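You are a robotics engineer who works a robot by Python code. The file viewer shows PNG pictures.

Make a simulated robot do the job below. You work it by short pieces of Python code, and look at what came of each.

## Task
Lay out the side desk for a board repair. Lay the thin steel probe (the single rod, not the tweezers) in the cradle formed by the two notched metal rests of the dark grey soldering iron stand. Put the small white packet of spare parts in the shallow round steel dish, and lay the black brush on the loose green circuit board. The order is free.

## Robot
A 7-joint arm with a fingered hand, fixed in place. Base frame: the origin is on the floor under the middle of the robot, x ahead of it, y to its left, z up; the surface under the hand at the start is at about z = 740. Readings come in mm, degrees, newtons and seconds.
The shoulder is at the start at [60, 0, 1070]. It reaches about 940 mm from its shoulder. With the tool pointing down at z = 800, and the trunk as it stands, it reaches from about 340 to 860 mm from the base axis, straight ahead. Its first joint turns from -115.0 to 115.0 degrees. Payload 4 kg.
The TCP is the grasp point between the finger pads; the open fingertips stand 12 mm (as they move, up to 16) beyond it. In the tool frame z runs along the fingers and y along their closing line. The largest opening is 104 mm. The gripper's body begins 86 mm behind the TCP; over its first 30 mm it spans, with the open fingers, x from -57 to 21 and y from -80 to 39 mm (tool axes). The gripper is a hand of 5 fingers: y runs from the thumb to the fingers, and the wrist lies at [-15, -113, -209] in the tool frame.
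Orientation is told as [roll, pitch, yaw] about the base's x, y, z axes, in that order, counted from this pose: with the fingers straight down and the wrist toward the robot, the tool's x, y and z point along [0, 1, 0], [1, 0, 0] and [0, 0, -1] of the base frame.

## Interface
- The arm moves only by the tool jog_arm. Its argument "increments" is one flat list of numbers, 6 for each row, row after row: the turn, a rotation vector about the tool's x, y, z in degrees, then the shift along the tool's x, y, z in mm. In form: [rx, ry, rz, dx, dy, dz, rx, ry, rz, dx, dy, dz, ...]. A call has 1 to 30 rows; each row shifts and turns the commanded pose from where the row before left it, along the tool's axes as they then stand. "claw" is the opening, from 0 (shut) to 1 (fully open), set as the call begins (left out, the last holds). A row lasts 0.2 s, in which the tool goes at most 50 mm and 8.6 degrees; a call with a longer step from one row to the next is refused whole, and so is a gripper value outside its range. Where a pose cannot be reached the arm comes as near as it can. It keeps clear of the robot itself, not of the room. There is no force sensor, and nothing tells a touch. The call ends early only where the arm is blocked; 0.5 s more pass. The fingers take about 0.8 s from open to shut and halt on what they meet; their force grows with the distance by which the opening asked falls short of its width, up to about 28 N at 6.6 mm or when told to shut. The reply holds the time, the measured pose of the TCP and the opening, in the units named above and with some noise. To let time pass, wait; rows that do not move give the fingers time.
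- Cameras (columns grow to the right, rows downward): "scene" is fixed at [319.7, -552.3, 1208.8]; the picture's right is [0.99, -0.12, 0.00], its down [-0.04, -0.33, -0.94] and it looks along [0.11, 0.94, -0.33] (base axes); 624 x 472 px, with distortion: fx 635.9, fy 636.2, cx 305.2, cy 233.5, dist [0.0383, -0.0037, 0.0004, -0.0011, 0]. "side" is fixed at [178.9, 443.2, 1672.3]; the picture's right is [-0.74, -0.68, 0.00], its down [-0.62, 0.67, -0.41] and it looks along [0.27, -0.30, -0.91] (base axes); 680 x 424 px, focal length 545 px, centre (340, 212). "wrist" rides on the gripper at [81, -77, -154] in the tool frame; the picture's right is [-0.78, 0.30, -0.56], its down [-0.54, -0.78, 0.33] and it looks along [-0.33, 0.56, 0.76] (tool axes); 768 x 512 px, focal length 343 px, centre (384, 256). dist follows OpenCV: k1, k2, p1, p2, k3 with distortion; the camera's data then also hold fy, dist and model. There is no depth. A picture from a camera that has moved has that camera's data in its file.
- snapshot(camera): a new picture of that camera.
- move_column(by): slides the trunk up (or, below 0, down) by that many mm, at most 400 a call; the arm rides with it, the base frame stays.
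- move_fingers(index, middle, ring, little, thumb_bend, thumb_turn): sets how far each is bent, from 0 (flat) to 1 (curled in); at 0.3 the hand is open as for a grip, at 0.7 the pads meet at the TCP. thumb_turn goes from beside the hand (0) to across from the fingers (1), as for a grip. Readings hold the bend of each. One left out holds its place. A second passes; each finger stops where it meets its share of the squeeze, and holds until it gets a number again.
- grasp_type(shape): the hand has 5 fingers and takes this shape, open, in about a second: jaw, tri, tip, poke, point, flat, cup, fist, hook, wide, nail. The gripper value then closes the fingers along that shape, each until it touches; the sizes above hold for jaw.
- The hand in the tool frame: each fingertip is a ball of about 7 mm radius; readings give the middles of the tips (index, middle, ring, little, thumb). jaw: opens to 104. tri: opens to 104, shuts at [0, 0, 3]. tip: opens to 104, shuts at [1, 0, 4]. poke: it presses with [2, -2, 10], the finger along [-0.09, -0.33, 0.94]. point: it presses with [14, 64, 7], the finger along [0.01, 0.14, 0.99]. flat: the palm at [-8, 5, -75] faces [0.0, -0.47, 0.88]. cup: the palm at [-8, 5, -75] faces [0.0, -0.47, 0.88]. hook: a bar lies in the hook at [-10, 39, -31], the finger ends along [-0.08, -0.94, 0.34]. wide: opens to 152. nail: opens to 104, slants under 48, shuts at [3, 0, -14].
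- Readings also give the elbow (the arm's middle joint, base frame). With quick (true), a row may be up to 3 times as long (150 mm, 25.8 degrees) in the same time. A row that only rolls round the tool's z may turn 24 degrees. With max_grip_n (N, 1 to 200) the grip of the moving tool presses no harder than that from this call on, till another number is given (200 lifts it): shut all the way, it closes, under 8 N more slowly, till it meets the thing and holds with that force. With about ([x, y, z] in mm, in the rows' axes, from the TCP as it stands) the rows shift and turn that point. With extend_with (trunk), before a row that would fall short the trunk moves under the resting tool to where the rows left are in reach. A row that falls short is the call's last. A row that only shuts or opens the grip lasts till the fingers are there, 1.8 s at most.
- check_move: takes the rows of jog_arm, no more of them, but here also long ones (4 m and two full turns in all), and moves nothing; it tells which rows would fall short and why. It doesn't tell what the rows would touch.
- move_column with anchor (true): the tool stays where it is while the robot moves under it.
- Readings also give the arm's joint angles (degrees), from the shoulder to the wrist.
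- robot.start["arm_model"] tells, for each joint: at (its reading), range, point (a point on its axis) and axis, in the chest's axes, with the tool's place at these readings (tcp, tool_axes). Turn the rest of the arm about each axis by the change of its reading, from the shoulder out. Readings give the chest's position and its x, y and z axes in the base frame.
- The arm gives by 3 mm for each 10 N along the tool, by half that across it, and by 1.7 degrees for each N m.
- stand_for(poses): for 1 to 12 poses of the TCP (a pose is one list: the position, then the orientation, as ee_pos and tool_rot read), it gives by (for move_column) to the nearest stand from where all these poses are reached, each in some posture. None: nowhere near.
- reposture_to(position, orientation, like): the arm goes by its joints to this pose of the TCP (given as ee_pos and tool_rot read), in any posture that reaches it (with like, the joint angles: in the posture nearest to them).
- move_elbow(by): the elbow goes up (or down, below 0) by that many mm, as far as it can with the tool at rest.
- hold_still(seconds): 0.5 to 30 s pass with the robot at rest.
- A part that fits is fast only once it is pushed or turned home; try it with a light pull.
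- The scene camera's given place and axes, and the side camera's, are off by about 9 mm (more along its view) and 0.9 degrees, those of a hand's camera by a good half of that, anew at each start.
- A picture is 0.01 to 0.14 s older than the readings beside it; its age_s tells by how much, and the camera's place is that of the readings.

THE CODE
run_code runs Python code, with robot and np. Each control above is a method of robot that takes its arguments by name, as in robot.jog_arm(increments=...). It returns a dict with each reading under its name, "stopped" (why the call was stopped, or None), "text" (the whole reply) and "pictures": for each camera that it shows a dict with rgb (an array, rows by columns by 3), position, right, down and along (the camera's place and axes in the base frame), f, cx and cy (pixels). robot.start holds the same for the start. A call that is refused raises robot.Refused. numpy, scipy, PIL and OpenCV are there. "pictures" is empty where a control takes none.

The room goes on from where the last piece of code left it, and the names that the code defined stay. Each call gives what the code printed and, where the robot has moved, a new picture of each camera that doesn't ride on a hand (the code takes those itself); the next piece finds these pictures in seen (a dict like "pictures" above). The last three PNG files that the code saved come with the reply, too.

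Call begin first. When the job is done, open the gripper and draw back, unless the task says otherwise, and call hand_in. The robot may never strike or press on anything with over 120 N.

Request:
begin()

```text
The code runs in /workdir/runs/start0.
time_s: 0.0
ee_pos: [511.2, 130.4, 1057.0]
tool_rot: [0.0, 0.1, 0.0]
opening: 103.7
shape: jaw
bend: [0.3, 0.3, 0.3, 0.3, 0.3, 0.97]
fingertips: [[6.2, 57.9, 3.7], [-10.8, 59.0, 4.1], [-27.4, 58.5, 0.0], [-43.1, 56.7, -19.1], [-0.2, -58.8, 1.8]]
joint angles: [-18.5, 6.5, 0.2, 108.9, -22.0, 31.0, 34.2]
elbow: [95.7, 11.3, 1418.4]
trunk travel left (down, up): [-650.0, 340.0]
chest position: [0.5, 0.8, 1069.4]
chest axes: [[1.0, 0.0, -0.0009], [0.0, 1.0, -0.0009], [0.0009, 0.0009, 1.0]]
at 0 s; pictures: scene, side
```

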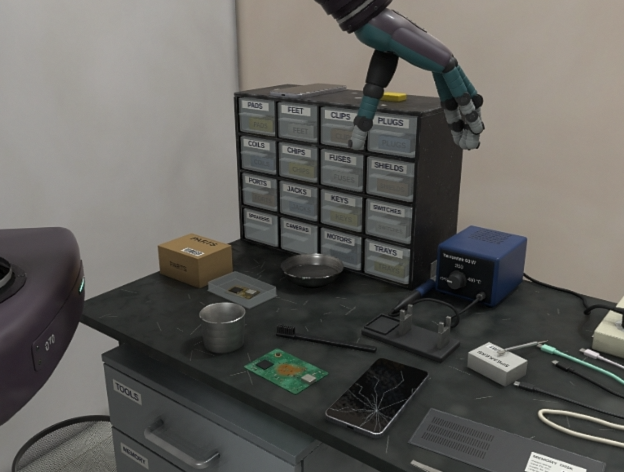

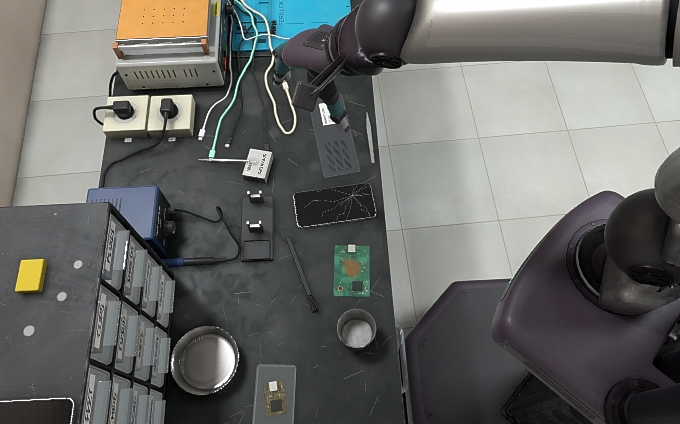

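```python
import numpy as np, cv2, time
from PIL import Image
print(robot.start.keys())
for k,v in robot.start.items():
    if k!='pictures' and k!='text': print(k, v)
for k,p in robot.start['pictures'].items():
    print(k,{a:b for a,b in p.items() if a!='rgb'})
def save(name,rgb,box=None,s=1):
    im=Image.fromarray(np.asarray(rgb).astype(np.uint8))
    if box: im=im.crop(box)
    if s!=1: im=im.resize((int(im.width*s),int(im.height*s)),Image.BICUBIC)
    im.save(name)
P=robot.start['pictures']
save('a.png',P['scene']['rgb'],(230,230,624,472),3)
save('b.png',P['side']['rgb'],(150,90,410,424),3)
r=robot.snapshot(camera='wrist')
print(r.keys())
w=r['pictures']['wrist']
print({a:b for a,b in w.items() if a!='rgb'})
save('c.png',w['rgb'],None,1.5)
```

```text
dict_keys(['stopped', 'text', 'time_s', 'ee_pos', 'tool_rot', 'opening', 'shape', 'bend', 'fingertips', 'joint angles', 'elbow', 'trunk travel left (down, up)', 'chest position', 'chest axes', 'pictures', 'arm_model'])
stopped None
time_s 0.0
ee_pos [511.2, 130.4, 1057.0]
tool_rot [0.0, 0.1, 0.0]
opening 103.7
shape jaw
bend [0.3, 0.3, 0.3, 0.3, 0.3, 0.97]
fingertips [[6.2, 57.9, 3.7], [-10.8, 59.0, 4.1], [-27.4, 58.5, 0.0], [-43.1, 56.7, -19.1], [-0.2, -58.8, 1.8]]
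joint angles [-18.5, 6.5, 0.2, 108.9, -22.0, 31.0, 34.2]
elbow [95.7, 11.3, 1418.4]
trunk travel left (down, up) [-650.0, 340.0]
chest position [0.5, 0.8, 1069.4]
chest axes [[1.0, 0.0, -0.0009], [0.0, 1.0, -0.0009], [0.0009, 0.0009, 1.0]]
arm_model {'at': [-18.48, 6.48, 0.17, 108.89, -21.96, 30.98, 34.16], 'range': [[-112.0, 112.0], [-18.0, 155.0], [-147.0, 147.0], [2.0, 152.0], [-164.0, 164.0], [-115.0, 115.0], [-172.0, 172.0]], 'point': [[59.1, -0.9, -99.8], [59.0, -1.0, 0.2], [70.2, 2.6, 104.5], [96.1, 11.2, 348.0], [192.1, 43.6, 300.1], [395.9, 112.5, 198.4], [438.1, 112.6, 142.5]], 'axis': [[0.0009, 0.0009, -1.0], [-0.317, 0.9484, 0.0006], [0.1061, 0.0348, 0.9937], [-0.3199, 0.9475, 0.0009], [0.8564, 0.2896, -0.4274], [-0.4482, 0.8279, -0.3373], [0.6024, 0.001, -0.7982]], 'slides': [False, False, False, False, False, False, False], 'tcp': [509.5, 127.8, -10.7], 'tool_axes': [[-0.0001, 1.0, 0.0012], [1.0, 0.0001, 0.0008], [0.0008, 0.0012, -1.0]]}
scene {'position': array([ 319.7, -552.3, 1208.8]), 'right': array([ 0.9931, -0.1169,  0.    ]), 'down': array([-0.039 , -0.3314, -0.9427]), 'along': array([ 0.1102,  0.9362, -0.3336]), 'f': 635.9, 'cx': 305.2, 'cy': 233.5, 'fy': 636.2, 'dist': array([ 0.0383, -0.0037,  0.0004, -0.0011,  0.    ]), 'model': 'radial', 'age_s': 0.119}
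wrist {'position': array([ 435.3,  210.6, 1211.9]), 'right': array([ 0.2972, -0.7759,  0.5565]), 'down': array([-0.777 , -0.5353, -0.3313]), 'along': array([ 0.5549, -0.334 , -0.7619]), 'f': 343.3, 'cx': 384.0, 'cy': 256.0, 'age_s': 0.122}
side {'position': array([ 178.9,  443.2, 1672.3]), 'right': array([-0.7373, -0.6755,  0.    ]), 'down': array([-0.6172,  0.6736, -0.4066]), 'along': array([ 0.2747, -0.2998, -0.9136]), 'f': 544.8, 'cx': 340.0, 'cy': 212.0, 'age_s': 0.106}
dict_keys(['stopped', 'text', 'taken', 'pictures'])
{'position': array([ 435.3,  210.6, 1211.9]), 'right': array([ 0.2972, -0.7759,  0.5565]), 'down': array([-0.777 , -0.5353, -0.3313]), 'along': array([ 0.5549, -0.334 , -0.7619]), 'f': 343.3, 'cx': 384.0, 'cy': 256.0, 'age_s': 0.122}
at 0 s; pictures: a.png, b.png, c.png
```

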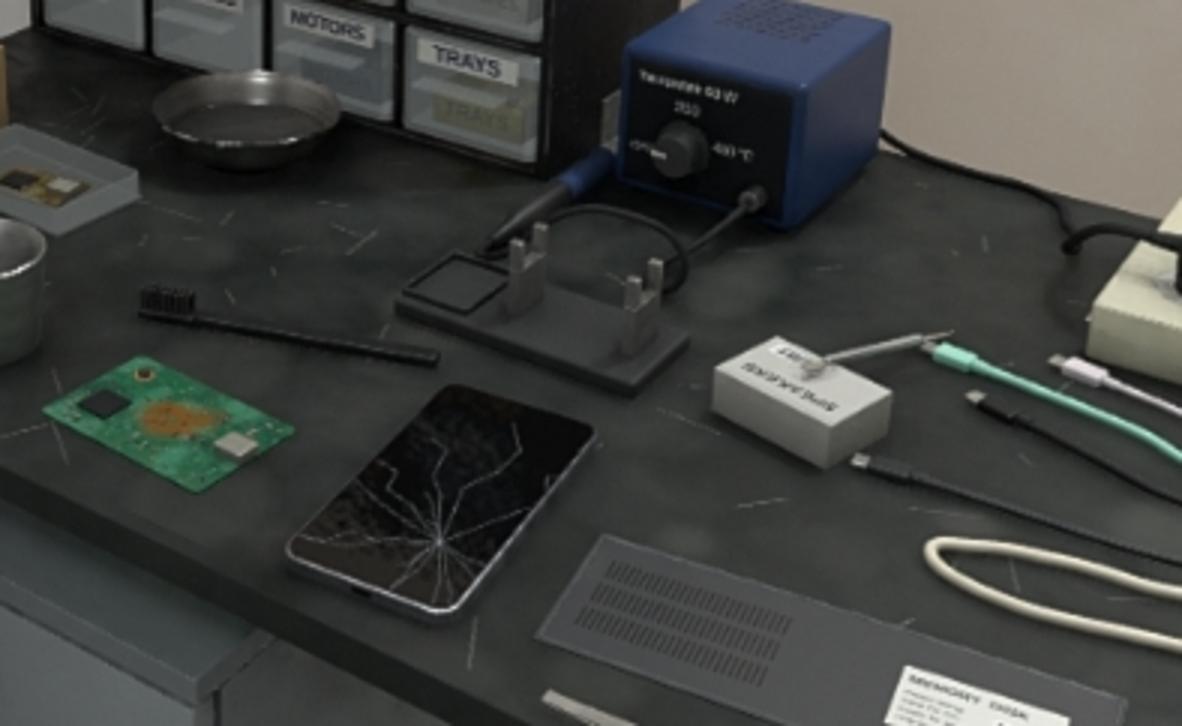

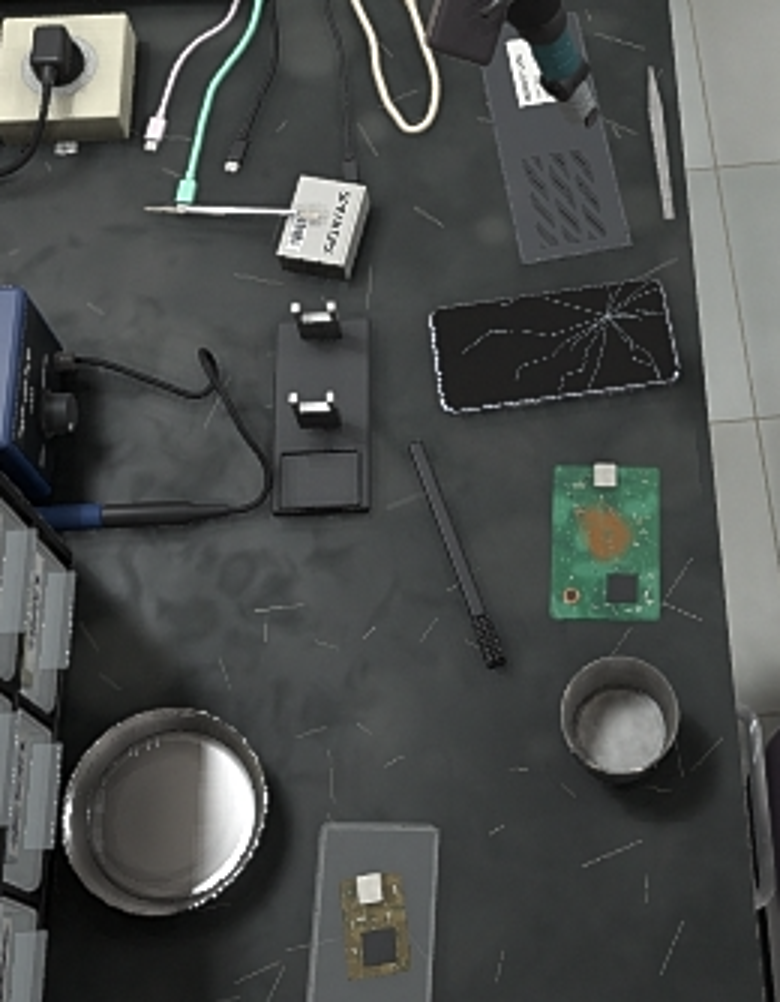

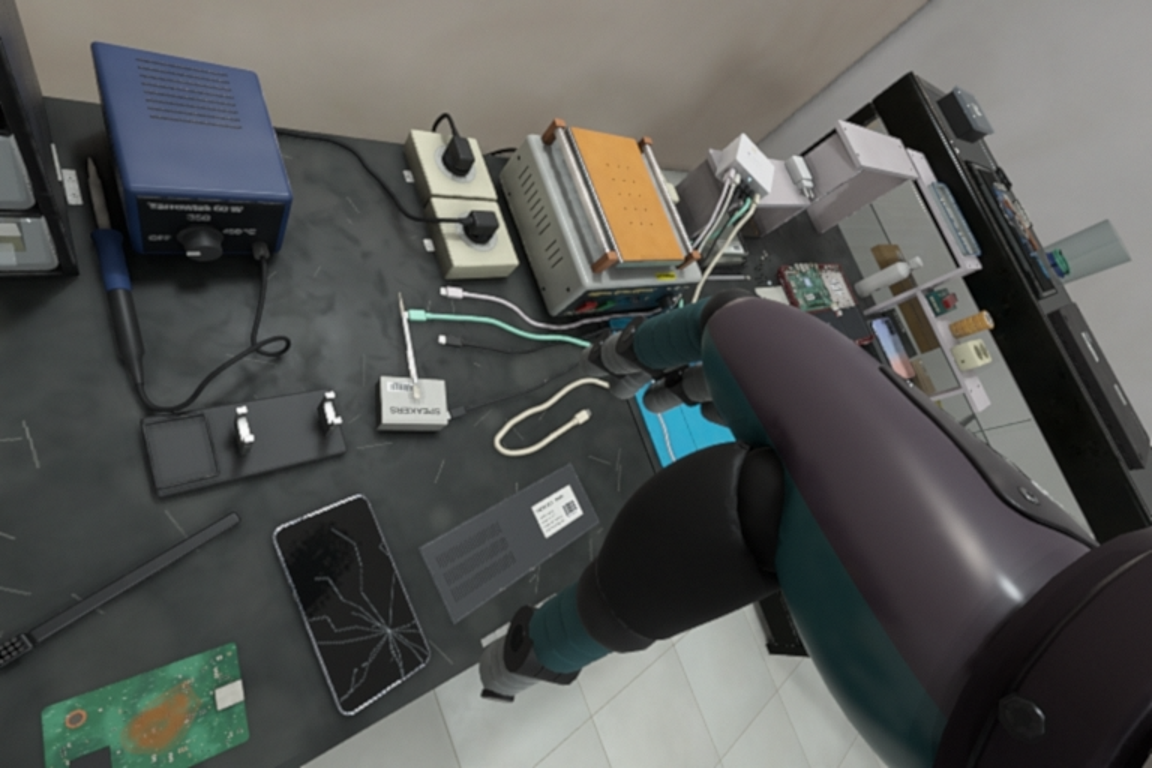

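```python
from scipy.spatial.transform import Rotation as Rot
R0=np.array([[0,1,0],[1,0,0],[0,0,-1.]]).T
def Rof(rpy): return Rot.from_euler('xyz',rpy,degrees=True).as_matrix()@R0
def rpyof(R): return Rot.from_matrix(R@R0.T).as_euler('xyz',degrees=True)
def ray(c,u,v):
    if 'dist' in c and c['dist'] is not None:
        K=np.array([[c['f'],0,c['cx']],[0,c.get('fy',c['f']),c['cy']],[0,0,1]])
        x,y=cv2.undistortPoints(np.array([[[u,v]]],float),K,np.array(c['dist'],float))[0,0]
    else:
        x,y=(u-c['cx'])/c['f'],(v-c['cy'])/c['f']
    d=x*np.array(c['right'])+y*np.array(c['down'])+np.array(c['along'])
    return np.array(c['position'],float),d/np.linalg.norm(d)
def onz(c,u,v,z):
    o,d=ray(c,u,v); return o+d*(z-o[2])/d[2]
def proj(c,p):
    q=np.array(p,float)-c['position']; x,y,z=q@c['right'],q@c['down'],q@c['along']
    x/=z;y/=z
    if 'dist' in c and c['dist'] is not None:
        k1,k2,p1,p2,k3=c['dist']; r2=x*x+y*y; g=1+k1*r2+k2*r2**2+k3*r2**3
        x,y=x*g+2*p1*x*y+p2*(r2+2*x*x), y*g+p1*(r2+2*y*y)+2*p2*x*y
    return np.array([c['f']*x+c['cx'],c.get('fy',c['f'])*y+c['cy']])
def tri(obs):
    A=np.zeros((3,3));b=np.zeros(3)
    for c,u,v in obs:
        o,d=ray(c,u,v);M=np.eye(3)-np.outer(d,d);A+=M;b+=M@o
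    p=np.linalg.solve(A,b)
    return p.round(1),[ (proj(c,p)-[u,v]).round(1) for c,u,v in obs]
np.set_printoptions(suppress=True,precision=2,linewidth=150)
sc,sd,w0=P['scene'],P['side'],w
def S(x,y): return (sc,230+x/3,230+y/3)
def D(x,y): return (sd,150+x/3,90+y/3)
def W(x,y): return (w0,x/1.5,y/1.5)
print('probe tip',tri([S(955,332),D(145,209),W(400,291)]))
print('probe butt',tri([S(812,365),D(318,214),W(417,395)]))
print('board hole',tri([S(145,374),D(571,596),W(76,718)]))
print('brush end',tri([S(438,357),D(414,443),W(238,517)]))
print('phone crack',tri([S(440,541),D(608,317),W(389,632)]))
print('pack corner',tri([S(828,428),D(366,185),W(447,424)]))
print('dish',onz(sd,150+166/3,90+810/3,755))
save('a.png',P['scene']['rgb'],(450,320,570,400),8)
save('b.png',P['side']['rgb'],(190,135,290,240),8)
save('c.png',w['rgb'],(140,180,340,320),6)
```

```text
probe tip (array([755.7, 231.7, 738.5]), [array([-10.8,   6.4]), array([-1.4, -7.9]), array([-1.9, -4.8])])
probe butt (array([652.9, 166.2, 766.2]), [array([-11.6,   5.7]), array([-1. , -7.3]), array([-1.6, -5.7])])
board hole (array([365.1, 239.9, 743.4]), [array([-6.7,  2.1]), array([-0.3, -5.3]), array([-5.5, -6.5])])
brush end (array([501.6, 232.4, 745.3]), [array([-8.5,  3.5]), array([-0.1, -6.2]), array([-3.7, -7.2])])
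phone crack (array([470.4,  89.4, 746.9]), [array([-9.8,  2.6]), array([ 0. , -5.8]), array([-3.2, -6.5])])
pack corner (array([646.6, 128.2, 759.1]), [array([-10.6,   5. ]), array([-0.1, -6.4]), array([-1.8, -5.7])])
dish [438.02 488.13 755.  ]
at 0 s; pictures: a.png, b.png, c.png
```

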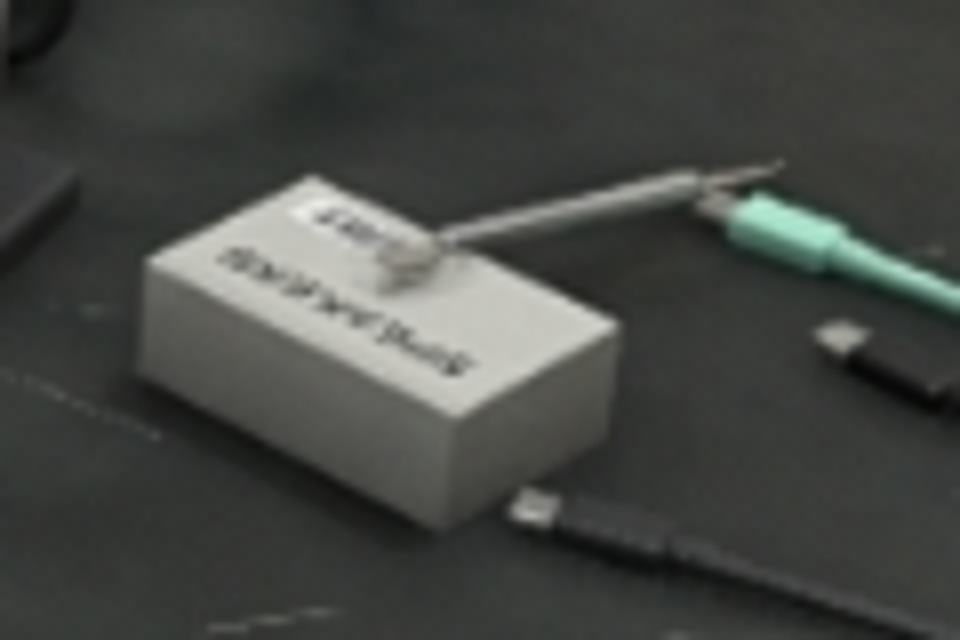

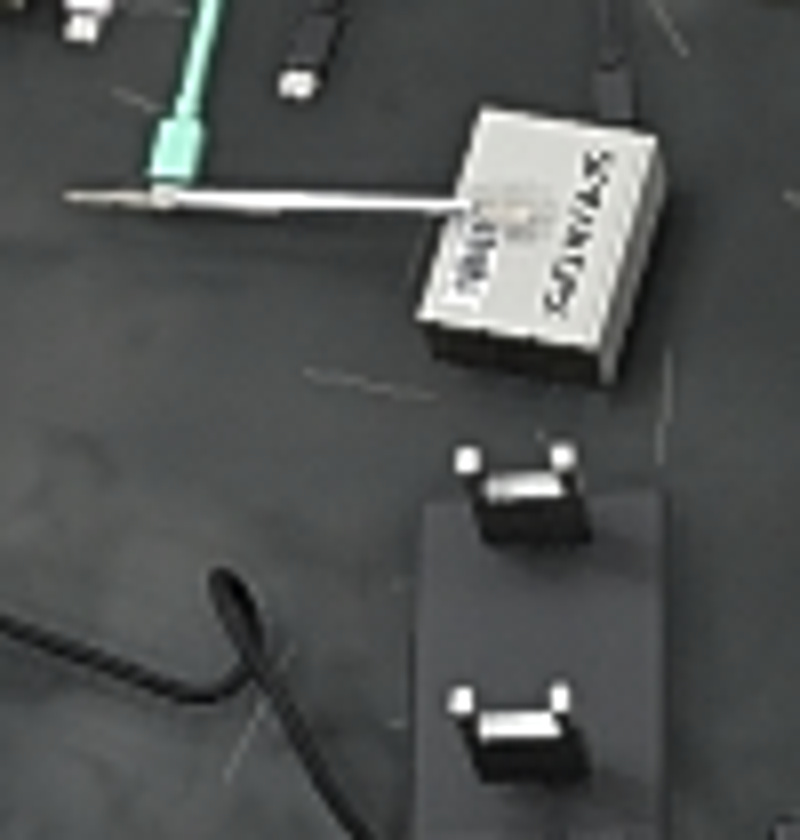

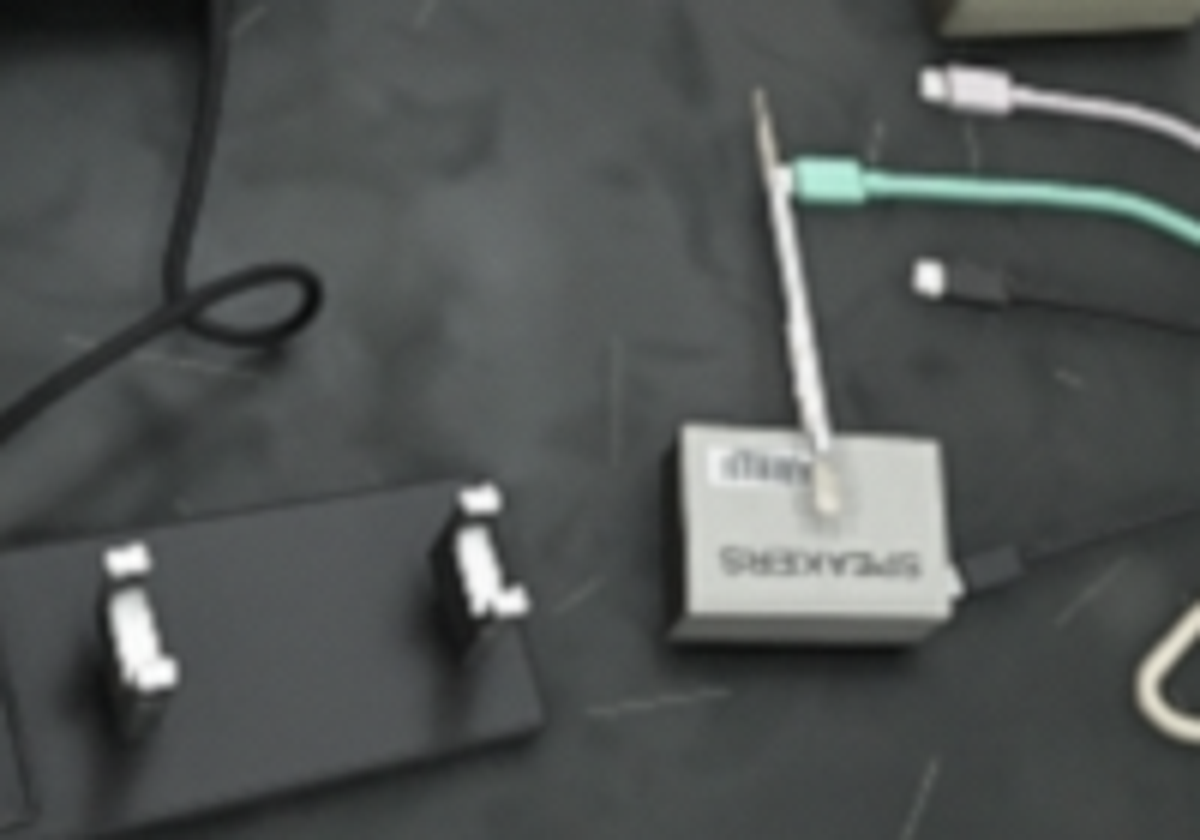

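```python
print('cab top corner near', tri([(sc,419,113),(sd,110,203)]))
print('cab bottom corner near', onz(sc,411,289,740))
print('cab bottom left', onz(sc,243,240,740))
print('station top corners', tri([(sc,438,245),(sd,156,186)]), tri([(sc,498,259),(sd,156,186)]))
state={'r':robot.start}
def upd(r):
    state['r']=r
    if r.get('stopped'): print('STOPPED',r['stopped'])
    return r
def cur():
    r=state['r']; return np.array(r['ee_pos'],float),Rof(r['tool_rot'])
def rows_to(p0,Ra,p1,Rb,step=40,astep=7.5):
    rv=Rot.from_matrix(Ra.T@Rb).as_rotvec(degrees=True)
    n=int(max(1,np.ceil(np.linalg.norm(p1-p0)/step),np.ceil(np.linalg.norm(rv)/astep)))
    rows=[];R=Ra.copy();dR=Rot.from_rotvec(rv/n,degrees=True).as_matrix()
    for i in range(n):
        rows.append(list(rv/n)+list(R.T@(p1-p0)/n)); R=R@dR
    return rows
def flat(rows): return [float(x) for r in rows for x in r]
def show():
    r=state['r']; print('pos',r['ee_pos'],'rot',r['tool_rot'],'open',r['opening'],'q',r['joint angles'],'elbow',r['elbow'],'chest',r['chest position'][2])
def goto(p,rpy=None,step=40,astep=7.5,fix=True,**kw):
    p0,Ra=cur(); Rb=Ra if rpy is None else Rof(rpy); p=np.array(p,float)
    rows=rows_to(p0,Ra,p,Rb,step,astep)
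    for i in range(0,len(rows),30):
        r=upd(robot.jog_arm(increments=flat(rows[i:i+30]),**kw))
        if r.get('stopped'): break
    show()
    return r
def check(p,rpy):
    p0,Ra=cur(); rows=rows_to(p0,Ra,np.array(p,float),Rof(rpy),60,15)
    r=robot.check_move(increments=flat(rows)); print(p,rpy,r['text'])
views=[]
def snap(name=None,s=1.5,keep=True):
    r=robot.snapshot(camera='wrist'); c=r['pictures']['wrist']
    c['ee']=cur()
    if keep: views.append(c)
    if name: save(name,c['rgb'],None,s)
    return c
w0['ee']=cur(); views.append(w0)
check([620,130,950],[0,0,0])
check([690,190,780],[0,0,-57])
check([590,220,800],[0,0,45])
print(robot.stand_for(poses=[[[690,190,780],[0,0,-57]],[[590,220,800],[0,0,45]]]) if False else '')
```

```text
cab top corner near (array([ 603.6,  423.4, 1047.6]), [array([-6.7,  4.1]), array([-5.5, -7.9])])
cab bottom corner near [626.3  448.91 740.  ]
cab bottom left [337.09 737.42 740.  ]
station top corners (array([653.3, 352.8, 868.2]), [array([11.1, -6.3]), array([7.7, 9.7])]) (array([718.4, 341.9, 827.9]), [array([-8.6,  4.4]), array([-4.9, -7.2])])
[620, 130, 950] [0, 0, 0] every row is in reach
fingertips at the last pose, as now bent (base frame): [[677.0, 135.0, 949.0], [678.0, 118.0, 948.0], [678.0, 101.0, 952.0], [676.0, 86.0, 971.0], [560.0, 129.0, 950.0]]
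[690, 190, 780] [0, 0, -57] every row is in reach
fingertips at the last pose, as now bent (base frame): [[726.0, 143.0, 779.0], [713.0, 133.0, 778.0], [698.0, 124.0, 782.0], [685.0, 117.0, 801.0], [658.0, 238.0, 780.0]]
[590, 220, 800] [0, 0, 45] every row is in reach
fingertips at the last pose, as now bent (base frame): [[626.0, 264.0, 799.0], [639.0, 252.0, 798.0], [651.0, 240.0, 802.0], [660.0, 228.0, 821.0], [548.0, 177.0, 800.0]]
at 0 s; pictures: scene, side
```

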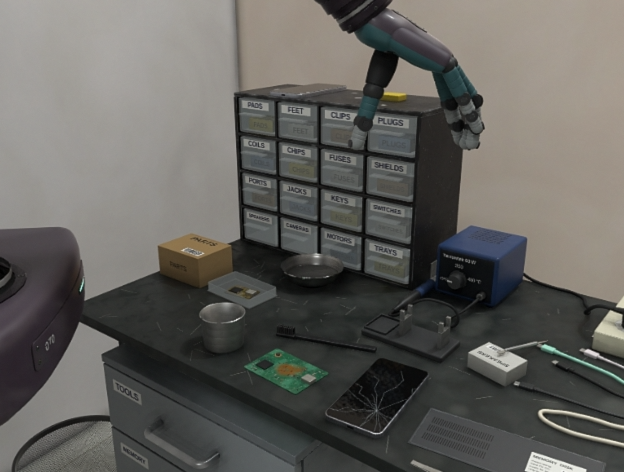

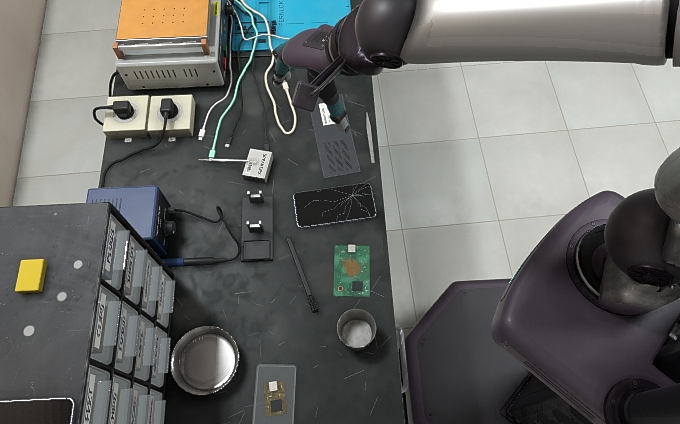

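```python
goto([560,130,930],[0,0,0]); robot.hold_still(seconds=0.5); snap('a.png')
goto([440,200,920],[0,0,0]); robot.hold_still(seconds=0.5); snap('b.png')
goto([500,230,920],[0,0,45]); robot.hold_still(seconds=0.5); snap('c.png')
```

```text
pos [560.0, 127.4, 931.1] rot [-0.1, 0.1, 0.0] open 103.7 q [-23.4, 25.7, -8.6, 108.9, -32.5, 11.9, 46.7] elbow [199.1, 58.3, 1384.9] chest 1069.4
pos [440.3, 200.1, 920.6] rot [-0.1, 0.0, 0.0] open 103.7 q [-69.0, 21.6, -38.6, 124.0, -43.5, 11.0, 77.0] elbow [108.0, 119.8, 1394.5] chest 1069.4
pos [499.4, 231.7, 919.6] rot [-0.2, -0.3, 45.1] open 103.7 q [17.0, 34.6, 47.3, 110.9, -43.0, 11.8, 11.5] elbow [247.7, -58.7, 1357.5] chest 1069.4
at 7 s; pictures: scene, side, a.png, b.png, c.png
```

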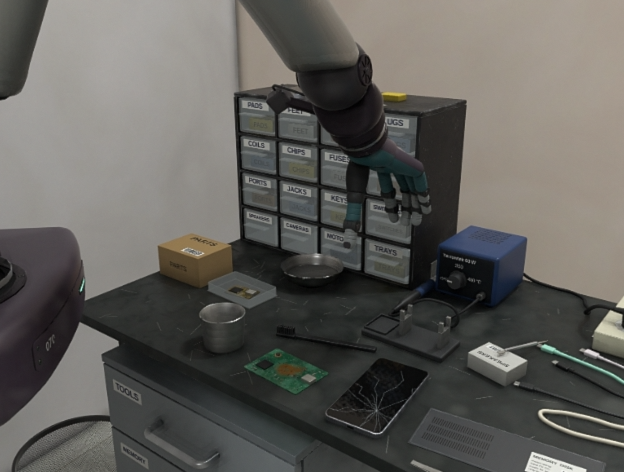

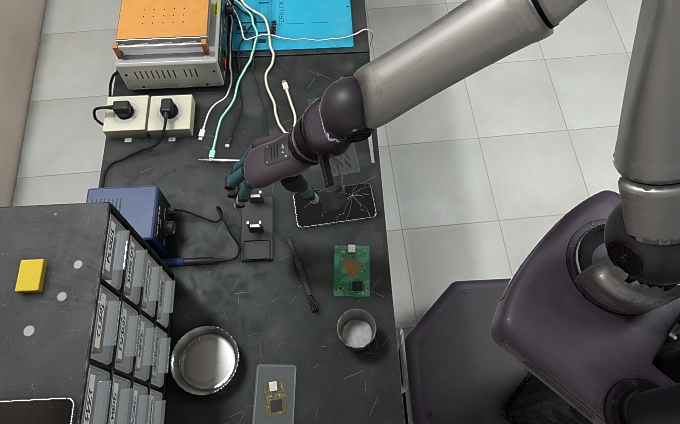

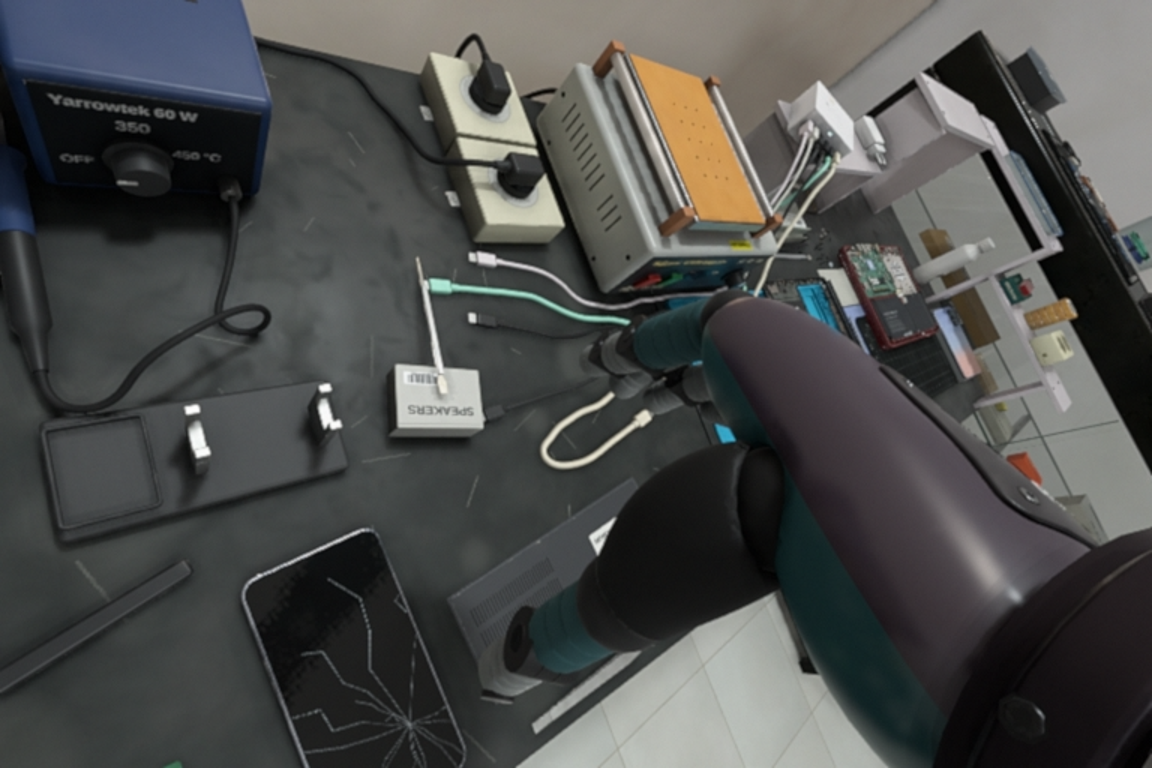

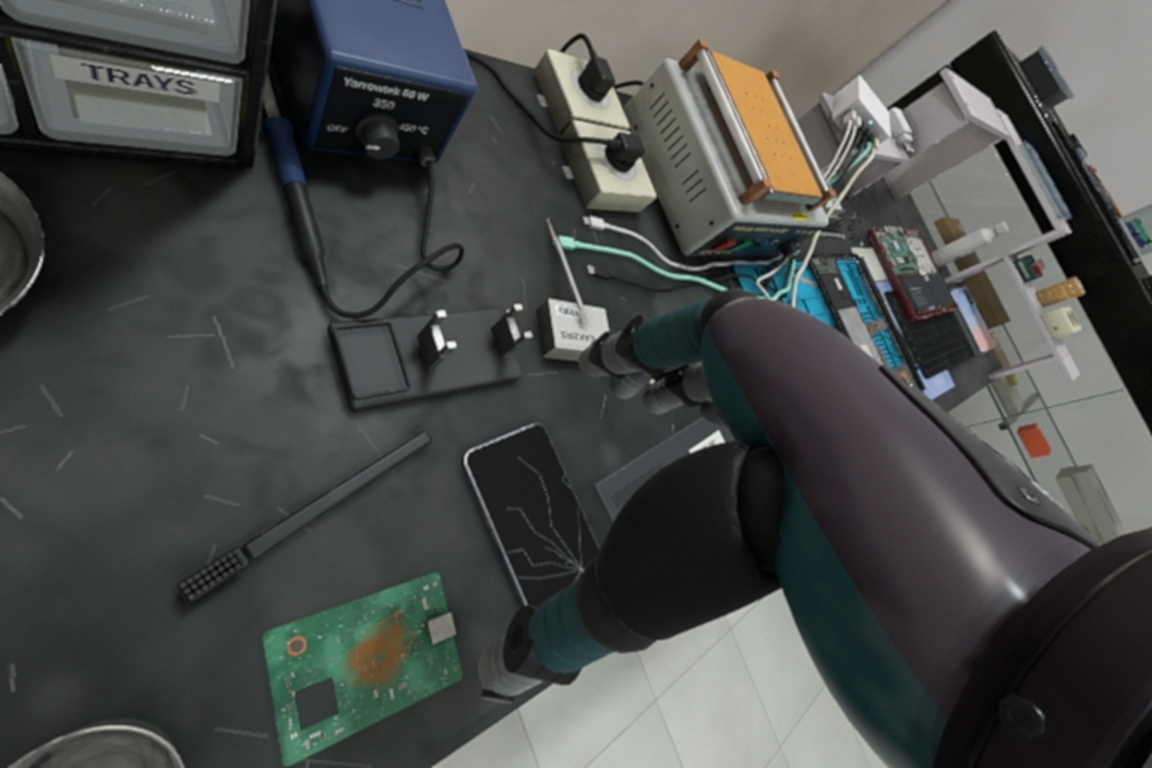

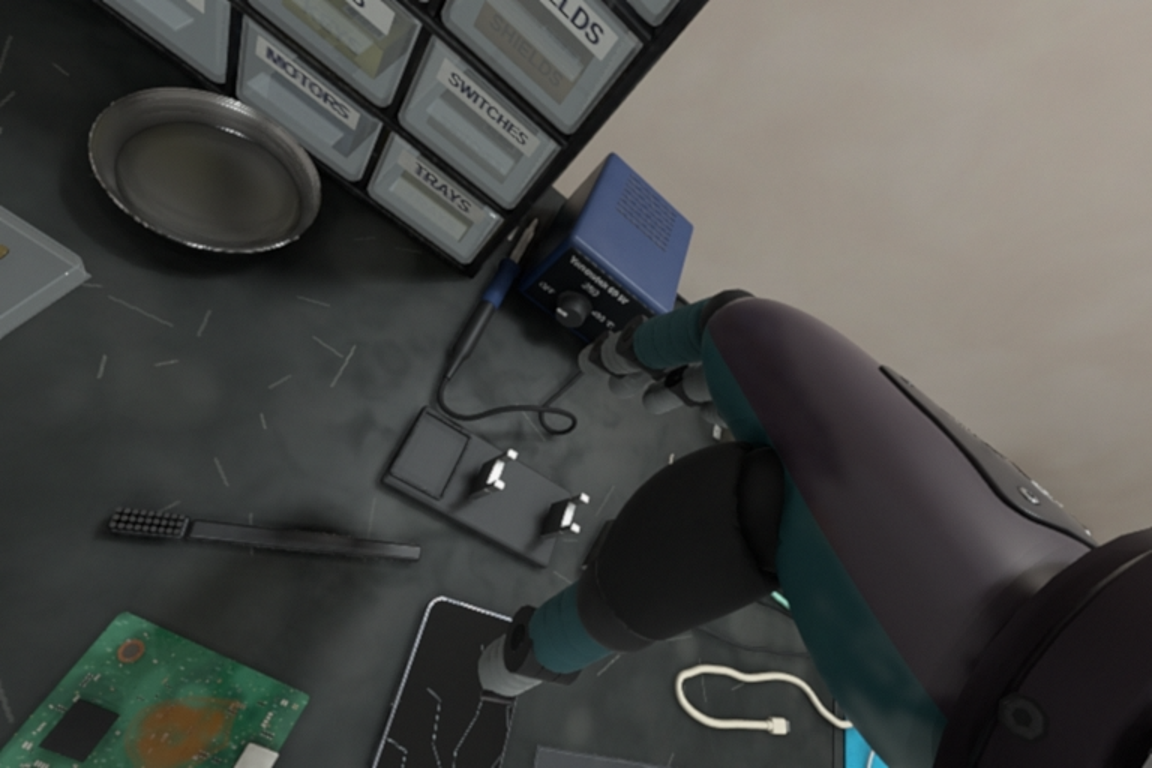

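```python
goto([400,300,920],[0,0,45]); robot.hold_still(seconds=0.5); snap('a.png')
goto([640,150,900],[0,0,30]); robot.hold_still(seconds=0.5); snap('b.png')
goto([640,200,900],[0,0,-57]); robot.hold_still(seconds=0.5); snap('c.png')
```

```text
pos [399.1, 296.1, 920.0] rot [0.3, 0.1, 45.0] open 103.7 q [-16.2, 20.7, 23.8, 121.2, -41.5, 3.8, 31.6] elbow [177.9, 33.2, 1397.9] chest 1069.4
pos [640.0, 153.3, 901.9] rot [0.0, 0.1, 29.9] open 103.7 q [18.5, 48.0, 41.8, 89.7, -44.3, 19.9, 11.1] elbow [306.8, -78.7, 1304.1] chest 1069.7
pos [640.5, 201.1, 898.9] rot [0.3, -0.1, -56.7] open 103.7 q [-36.1, 52.4, -11.6, 68.4, -32.3, 60.7, 102.5] elbow [283.5, 163.5, 1283.9] chest 1069.4
at 15 s; pictures: scene, side, a.png, b.png, c.png
```

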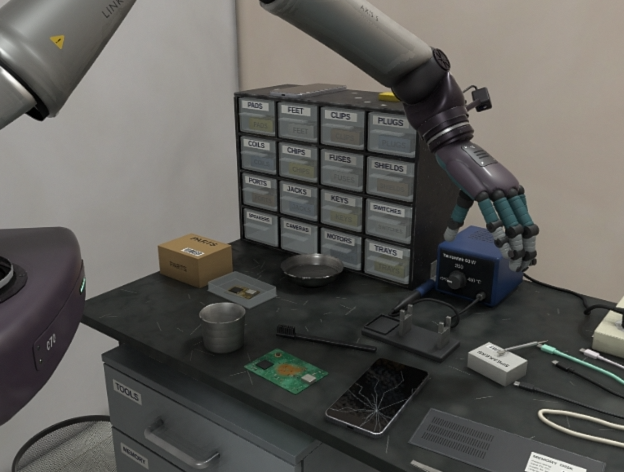

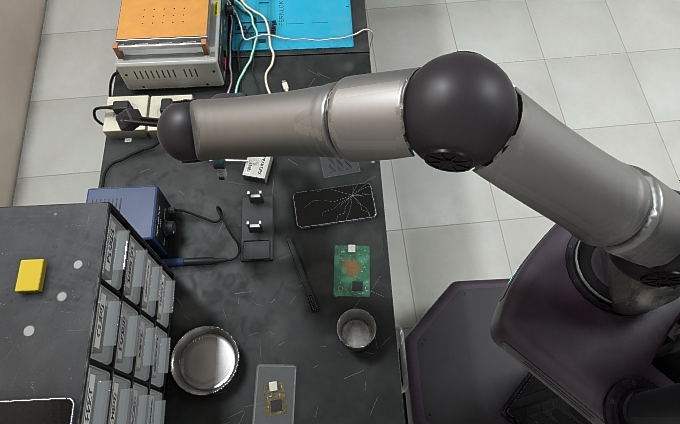

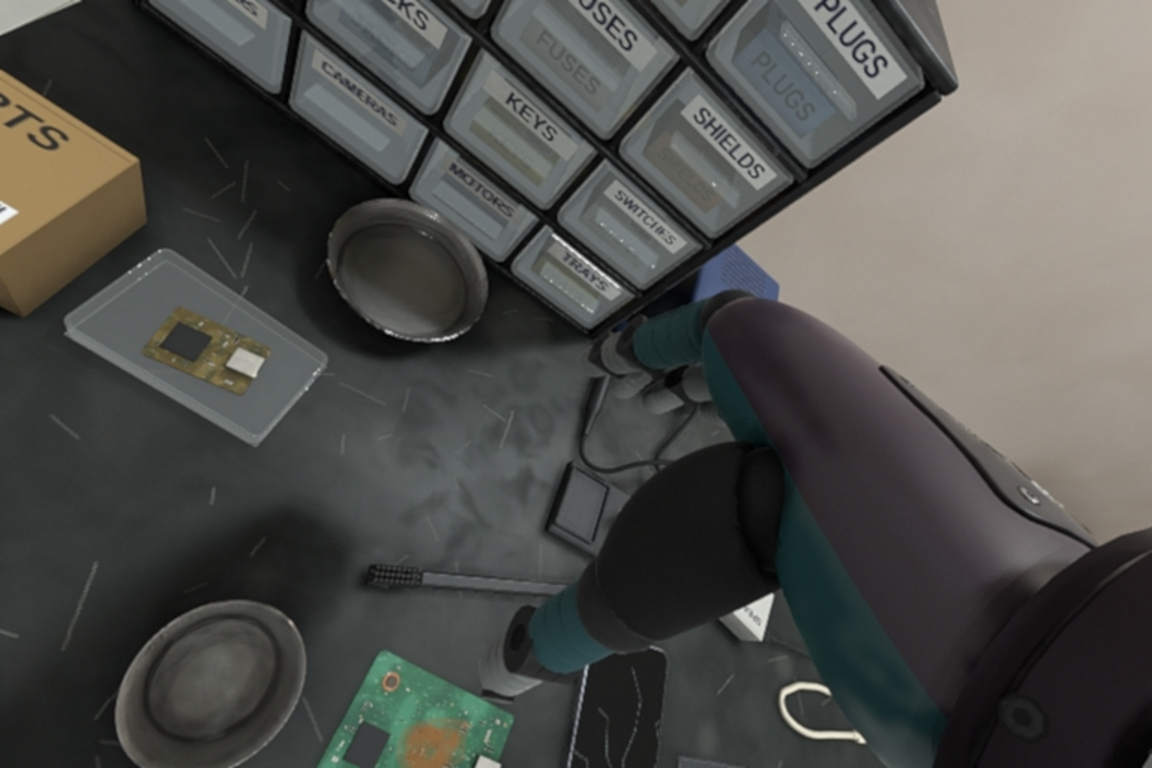

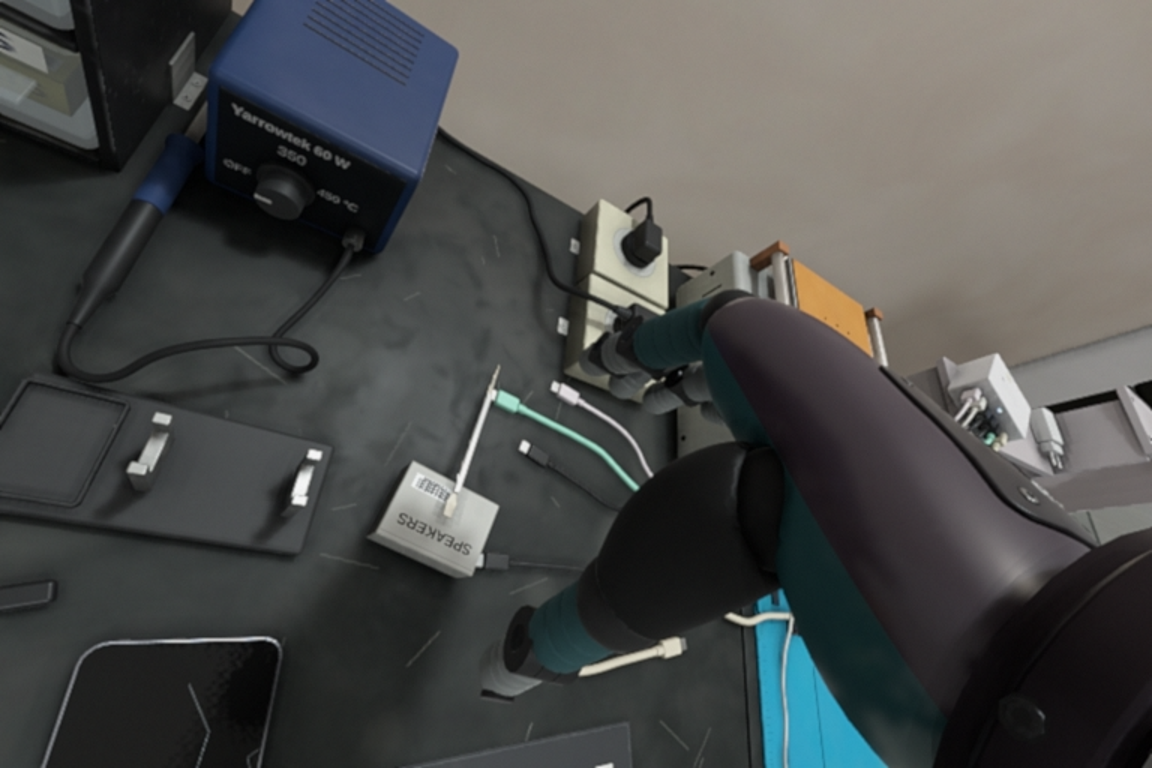

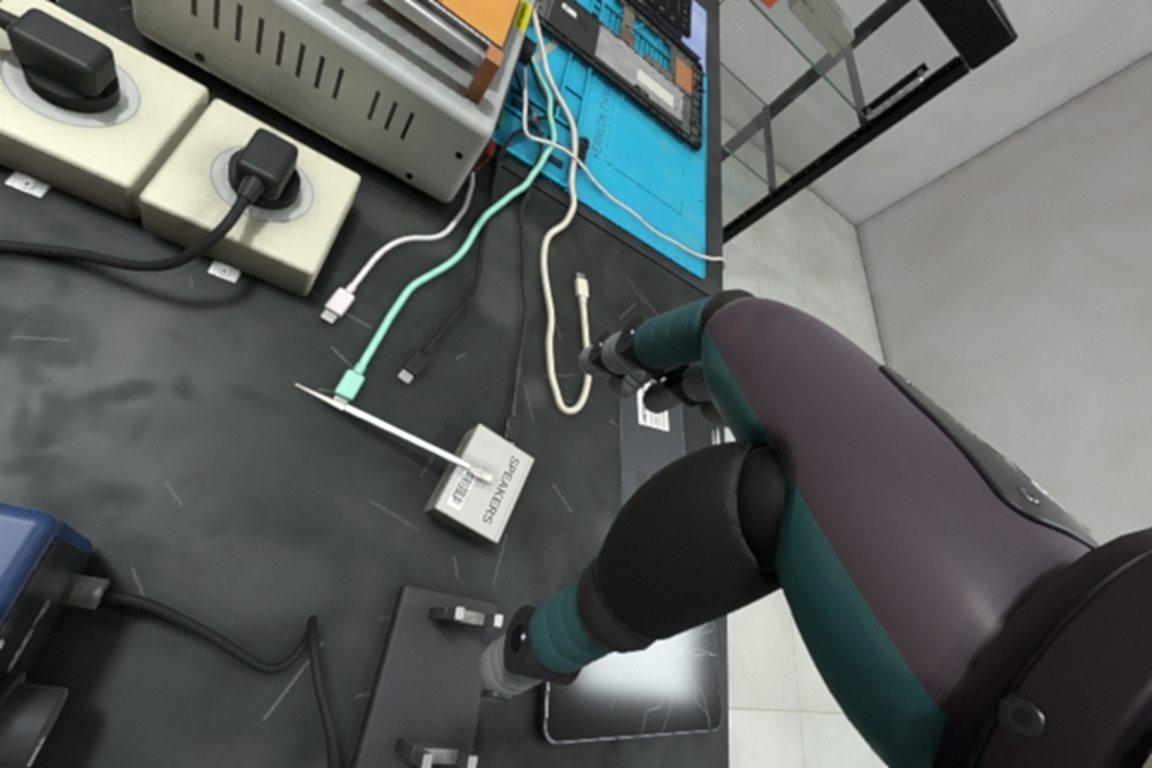

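```python
def projN(c,Pts):
    q=Pts-c['position']; x,y,z=q@c['right'],q@c['down'],q@c['along']
    z=np.where(z>1,z,1e-3); x=x/z;y=y/z
    if 'dist' in c and c['dist'] is not None:
        k1,k2,p1,p2,k3=c['dist']; r2=x*x+y*y; g=1+k1*r2+k2*r2**2+k3*r2**3
        x,y=x*g+2*p1*x*y+p2*(r2+2*x*x), y*g+p1*(r2+2*y*y)+2*p2*x*y
    return np.stack([c['f']*x+c['cx'],c.get('fy',c['f'])*y+c['cy']],-1)
def ortho(c,z,x0,x1,y0,y1,res,img=None):
    # picture: up = +x, left = +y
    xs=np.arange(x1,x0,-res); ys=np.arange(y1,y0,-res)
    X,Y=np.meshgrid(xs,ys,indexing='ij'); Pts=np.stack([X,Y,np.full_like(X,z,dtype=float)],-1)
    uv=projN(c,Pts).astype(np.float32)
    return cv2.remap(np.asarray(c['rgb'] if img is None else img),uv[...,0],uv[...,1],cv2.INTER_CUBIC if img is None else cv2.INTER_NEAREST)
hm=np.full((512,768),255,np.uint8)
cv2.fillPoly(hm,[(np.array([[570,330],[720,275],[820,300],[1152,520],[1152,768],[840,768],[760,610],[640,670],[490,715],[465,660],[510,595],[570,560],[620,470],[700,435],[620,415],[570,380]])/1.5).astype(np.int32)],0)
cams=views+[sc,sd]
B=(250,900,-50,650); res=0.8
orth=[];masks=[]
for c in cams:
    o=ortho(c,742,*B,res); 
    m=hm if c['rgb'].shape[1]==768 else np.full(c['rgb'].shape[:2],255,np.uint8)
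    m=ortho(c,742,*B,res,img=m); m=cv2.erode(m,np.ones((25,25),np.uint8))
    g=cv2.cvtColor(o,cv2.COLOR_RGB2GRAY).astype(np.float32); g=np.log(g+20); g=cv2.GaussianBlur(g,(0,0),0.8)
    orth.append(g);masks.append(m)
def o2w(u,v): return np.array([B[1]-v*res,B[3]-u*res,742.])
tracks=[]
used=[]
h=16;sr=28
for i in [2,1,3,5,4,6]:
    pts=cv2.goodFeaturesToTrack(orth[i],250,0.005,14,mask=masks[i],blockSize=7)
    for (u,v) in pts[:,0]:
        u=int(u);v=int(v)
        if min(u,v)<h+sr+1 or u>orth[i].shape[1]-h-sr-2 or v>orth[i].shape[0]-h-sr-2: continue
        if any(abs(u-a)<10 and abs(v-b)<10 for a,b in used): continue
        T=orth[i][v-h:v+h+1,u-h:u+h+1]; tr=[(i,*proj(cams[i],o2w(u,v)))]
        for j in range(len(cams)):
            if j==i or masks[j][v,u]==0: continue
            Rm=cv2.matchTemplate(orth[j][v-h-sr:v+h+sr+1,u-h-sr:u+h+sr+1],T,cv2.TM_CCOEFF_NORMED)
            _,mx,_,(a,b)=cv2.minMaxLoc(Rm)
            if mx<0.8 or a in(0,2*sr) or b in(0,2*sr): continue
            R2=Rm.copy(); R2[max(0,b-4):b+5,max(0,a-4):a+5]=-1
            if R2.max()>mx-0.06: continue
            da=0.5*(Rm[b,a-1]-Rm[b,a+1])/(Rm[b,a-1]-2*mx+Rm[b,a+1]); db=0.5*(Rm[b-1,a]-Rm[b+1,a])/(Rm[b-1,a]-2*mx+Rm[b+1,a])
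            tr.append((j,*proj(cams[j],o2w(u+a-sr+da,v+b-sr+db))))
        if len(tr)>=3: tracks.append(tr); used.append((u,v))
print(len(tracks),np.bincount([o[0] for t in tracks for o in t]))
for c in views:
    p,R=c['ee']; print(R.T@(c['position']-p), R.T@c['along'], R.T@c['right'])
```

```text
195 [149 138 131  82  38  93  48  22 117]
[  80.2   -76.17 -154.77] [-0.33  0.56  0.76] [-0.78  0.3  -0.56]
[  82.13  -77.77 -154.21] [-0.33  0.56  0.76] [-0.78  0.3  -0.56]
[  81.83  -77.6  -153.64] [-0.33  0.56  0.76] [-0.78  0.3  -0.56]
[  80.99  -77.47 -153.79] [-0.33  0.56  0.76] [-0.78  0.3  -0.55]
[  82.63  -76.15 -156.14] [-0.33  0.56  0.76] [-0.78  0.3  -0.56]
[  80.59  -76.43 -153.07] [-0.33  0.56  0.76] [-0.78  0.3  -0.56]
[  82.17  -75.5  -155.  ] [-0.34  0.56  0.76] [-0.78  0.29 -0.56]
at 15 s; pictures: none, as the robot has not moved
```

```python
from scipy.optimize import least_squares
from scipy.sparse import lil_matrix
def corr(c,d):
    A=np.stack([c['right'],c['down'],c['along']],1)
    U,_,Vt=np.linalg.svd(A);A=U@Vt
    A2=A@Rot.from_rotvec(d[3:6],degrees=True).as_matrix()
    e=dict(c); e['position']=c['position']+A@d[:3]; e['right'],e['down'],e['along']=A2.T
    return e
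def BA(cams,tracks,nv,sv=(0.5,0.08)):
    X0=np.array([tri([(cams[o[0]],o[1],o[2]) for o in t])[0] for t in tracks])
    ob=np.array([(k,o[0],o[1],o[2]) for k,t in enumerate(tracks) for o in t]); ki=ob[:,0].astype(int); ci=ob[:,1].astype(int)
    nc=len(cams); npar=6+6*nc
    def getc(x):
        return [corr(corr(cams[i],x[:6]),x[6+6*i:12+6*i]) if i<nv else corr(cams[i],x[6+6*i:12+6*i]) for i in range(nc)]
    sig=np.array([4,4,4,.5,.5,.5]+([sv[0]]*3+[sv[1]]*3)*nv+[8,8,12,.9,.9,.9]*(nc-nv))
    def f(x):
        cs=getc(x);X=x[npar:].reshape(-1,3); r=np.zeros((len(ob),2))
        for i in range(nc):
            m=ci==i
            if m.any(): r[m]=projN(cs[i],X[ki[m]])-ob[m,2:]
        r=r/0.4; n=np.linalg.norm(r,axis=1,keepdims=True)+1e-9
        r=r*np.sqrt(np.log1p((n/1.5)**2))*1.5/n
        return np.r_[r.ravel(),x[:npar]/sig]
    x=np.r_[np.zeros(npar),X0.ravel()]
    Sp=lil_matrix((2*len(ob)+npar,len(x)),dtype=int)
    for n,(k,i) in enumerate(zip(ki,ci)):
        Sp[2*n:2*n+2,:6]=1;Sp[2*n:2*n+2,6+6*i:12+6*i]=1;Sp[2*n:2*n+2,npar+3*k:npar+3*k+3]=1
    for j in range(npar):Sp[2*len(ob)+j,j]=1
    from scipy.optimize._numdiff import approx_derivative,group_columns
    Sp=Sp.tocsr(); gr=group_columns(Sp); lam=1e-3; r=f(x)
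    for it in range(60):
        J=approx_derivative(f,x,method='2-point',abs_step=1e-4,sparsity=(Sp,gr)); H=(J.T@J).toarray(); g=J.T@r
        for _ in range(8):
            dx=-np.linalg.solve(H+lam*np.diag(np.diag(H))*1e-3+1e-9*np.eye(len(x)),g); r2=f(x+dx)
            if r2@r2<r@r: break
            lam*=10
        else: break
        imp=r@r-r2@r2; x=x+dx;r=r2;lam/=5
        if imp<1e-3: break
    cov=np.linalg.inv(H+1e-9*np.eye(len(x)))
    print('it',it,'cost',r@r,'n',len(ob),'med res',np.median(np.linalg.norm(r[:2*len(ob)].reshape(-1,2),axis=1))*0.4)
    print(x[:npar].reshape(-1,6)); print('sd',np.sqrt(np.diag(cov))[:6])
    return x,getc(x),x[npar:].reshape(-1,3)
t=time.time(); x,cs,X=BA(cams,tracks,len(views)); print(time.time()-t)
print(np.histogram(X[:,2],bins=np.arange(730,770,1)))
```

```text
it 50 cost 786.6871100395666 n 818 med res 0.18001247721931093
[[ 2.93 -1.39  1.37  0.24  0.41 -0.29]
 [ 0.   -0.43 -0.3   0.04  0.03  0.  ]
 [ 0.15 -0.4   0.2   0.04 -0.01  0.06]
 [-0.13  0.08 -0.27 -0.01 -0.03  0.05]
 [ 0.28 -0.09 -0.4   0.02  0.07 -0.02]
 [-0.3   0.26  0.57  0.03 -0.08 -0.02]
 [ 0.15  0.2  -0.28 -0.06  0.03 -0.04]
 [-0.11  0.36  0.51 -0.06 -0.   -0.04]
 [-1.15  4.56 12.47 -0.48 -0.26  0.25]
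 [ 7.63 -4.23 -2.9   0.84 -0.02  0.22]]
sd [2.05 1.31 2.72 0.11 0.08 0.12]
8.615156888961792
(array([ 0,  0,  0,  0,  0,  0,  0,  0,  0,  0, 10,  9, 11, 17,  4, 14,  9, 10,  9, 16,  7,  3,  0,  2,  2,  1,  3,  3,  2,  5,  1,  1,  6,  5,  2,
        2,  1,  2,  0]), array([730, 731, 732, 733, 734, 735, 736, 737, 738, 739, 740, 741, 742, 743, 744, 745, 746, 747, 748, 749, 750, 751, 752, 753, 754, 755, 756, 757,
       758, 759, 760, 761, 762, 763, 764, 765, 766, 767, 768, 769]))
at 15 s; pictures: none, as the robot has not moved
```

```python
he=x[:6].copy()
r=upd(robot.grasp_type(shape='nail')); print(r['text'])
goto([640,170,900],[0,20,0]); robot.hold_still(seconds=0.5); snap('a.png')
goto([560,190,900],[-25,0,0]); robot.hold_still(seconds=0.5); snap('b.png')
goto([540,150,900],[0,-20,10]); robot.hold_still(seconds=0.5); snap('c.png')
```

```text
time_s: 16.1
ee_pos: [640.3, 201.2, 898.7]
tool_rot: [0.3, -0.1, -56.7]
opening: 99.1
shape: nail
bend: [0.31, 0.92, 0.91, 0.92, 0.33, 0.97]
fingertips: [[0.1, 57.8, 2.7], [-8.9, -2.2, -45.0], [-24.9, -7.5, -49.1], [-36.7, -8.2, -56.0], [-0.2, -58.8, 1.8]]
joint angles: [-36.1, 52.5, -11.6, 68.4, -32.3, 60.7, 102.4]
elbow: [283.0, 164.0, 1282.6]
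trunk travel left (down, up): [-650.0, 340.0]
chest position: [1.8, 1.8, 1069.4]
chest axes: [[1.0, 0.0, -0.0018], [0.0, 1.0, -0.0017], [0.0018, 0.0017, 1.0]]
pos [640.8, 170.8, 901.4] rot [-0.1, 20.1, -0.2] open 98.9 q [-6.1, 48.7, 16.7, 71.2, -23.7, 46.8, 29.7] elbow [323.4, 27.3, 1300.8] chest 1070.3
pos [559.9, 187.9, 898.1] rot [-25.1, 0.2, -0.1] open 98.9 q [-40.9, 39.0, -9.1, 96.6, -58.6, 39.2, 71.8] elbow [225.0, 144.9, 1343.2] chest 1069.1
pos [538.1, 149.7, 900.1] rot [-0.1, -20.4, 10.1] open 98.9 q [-10.7, 29.8, 9.0, 125.4, -162.7, 33.9, 166.2] elbow [230.5, 31.7, 1371.0] chest 1070.2
at 23 s; pictures: scene, side, a.png, b.png, c.png
```

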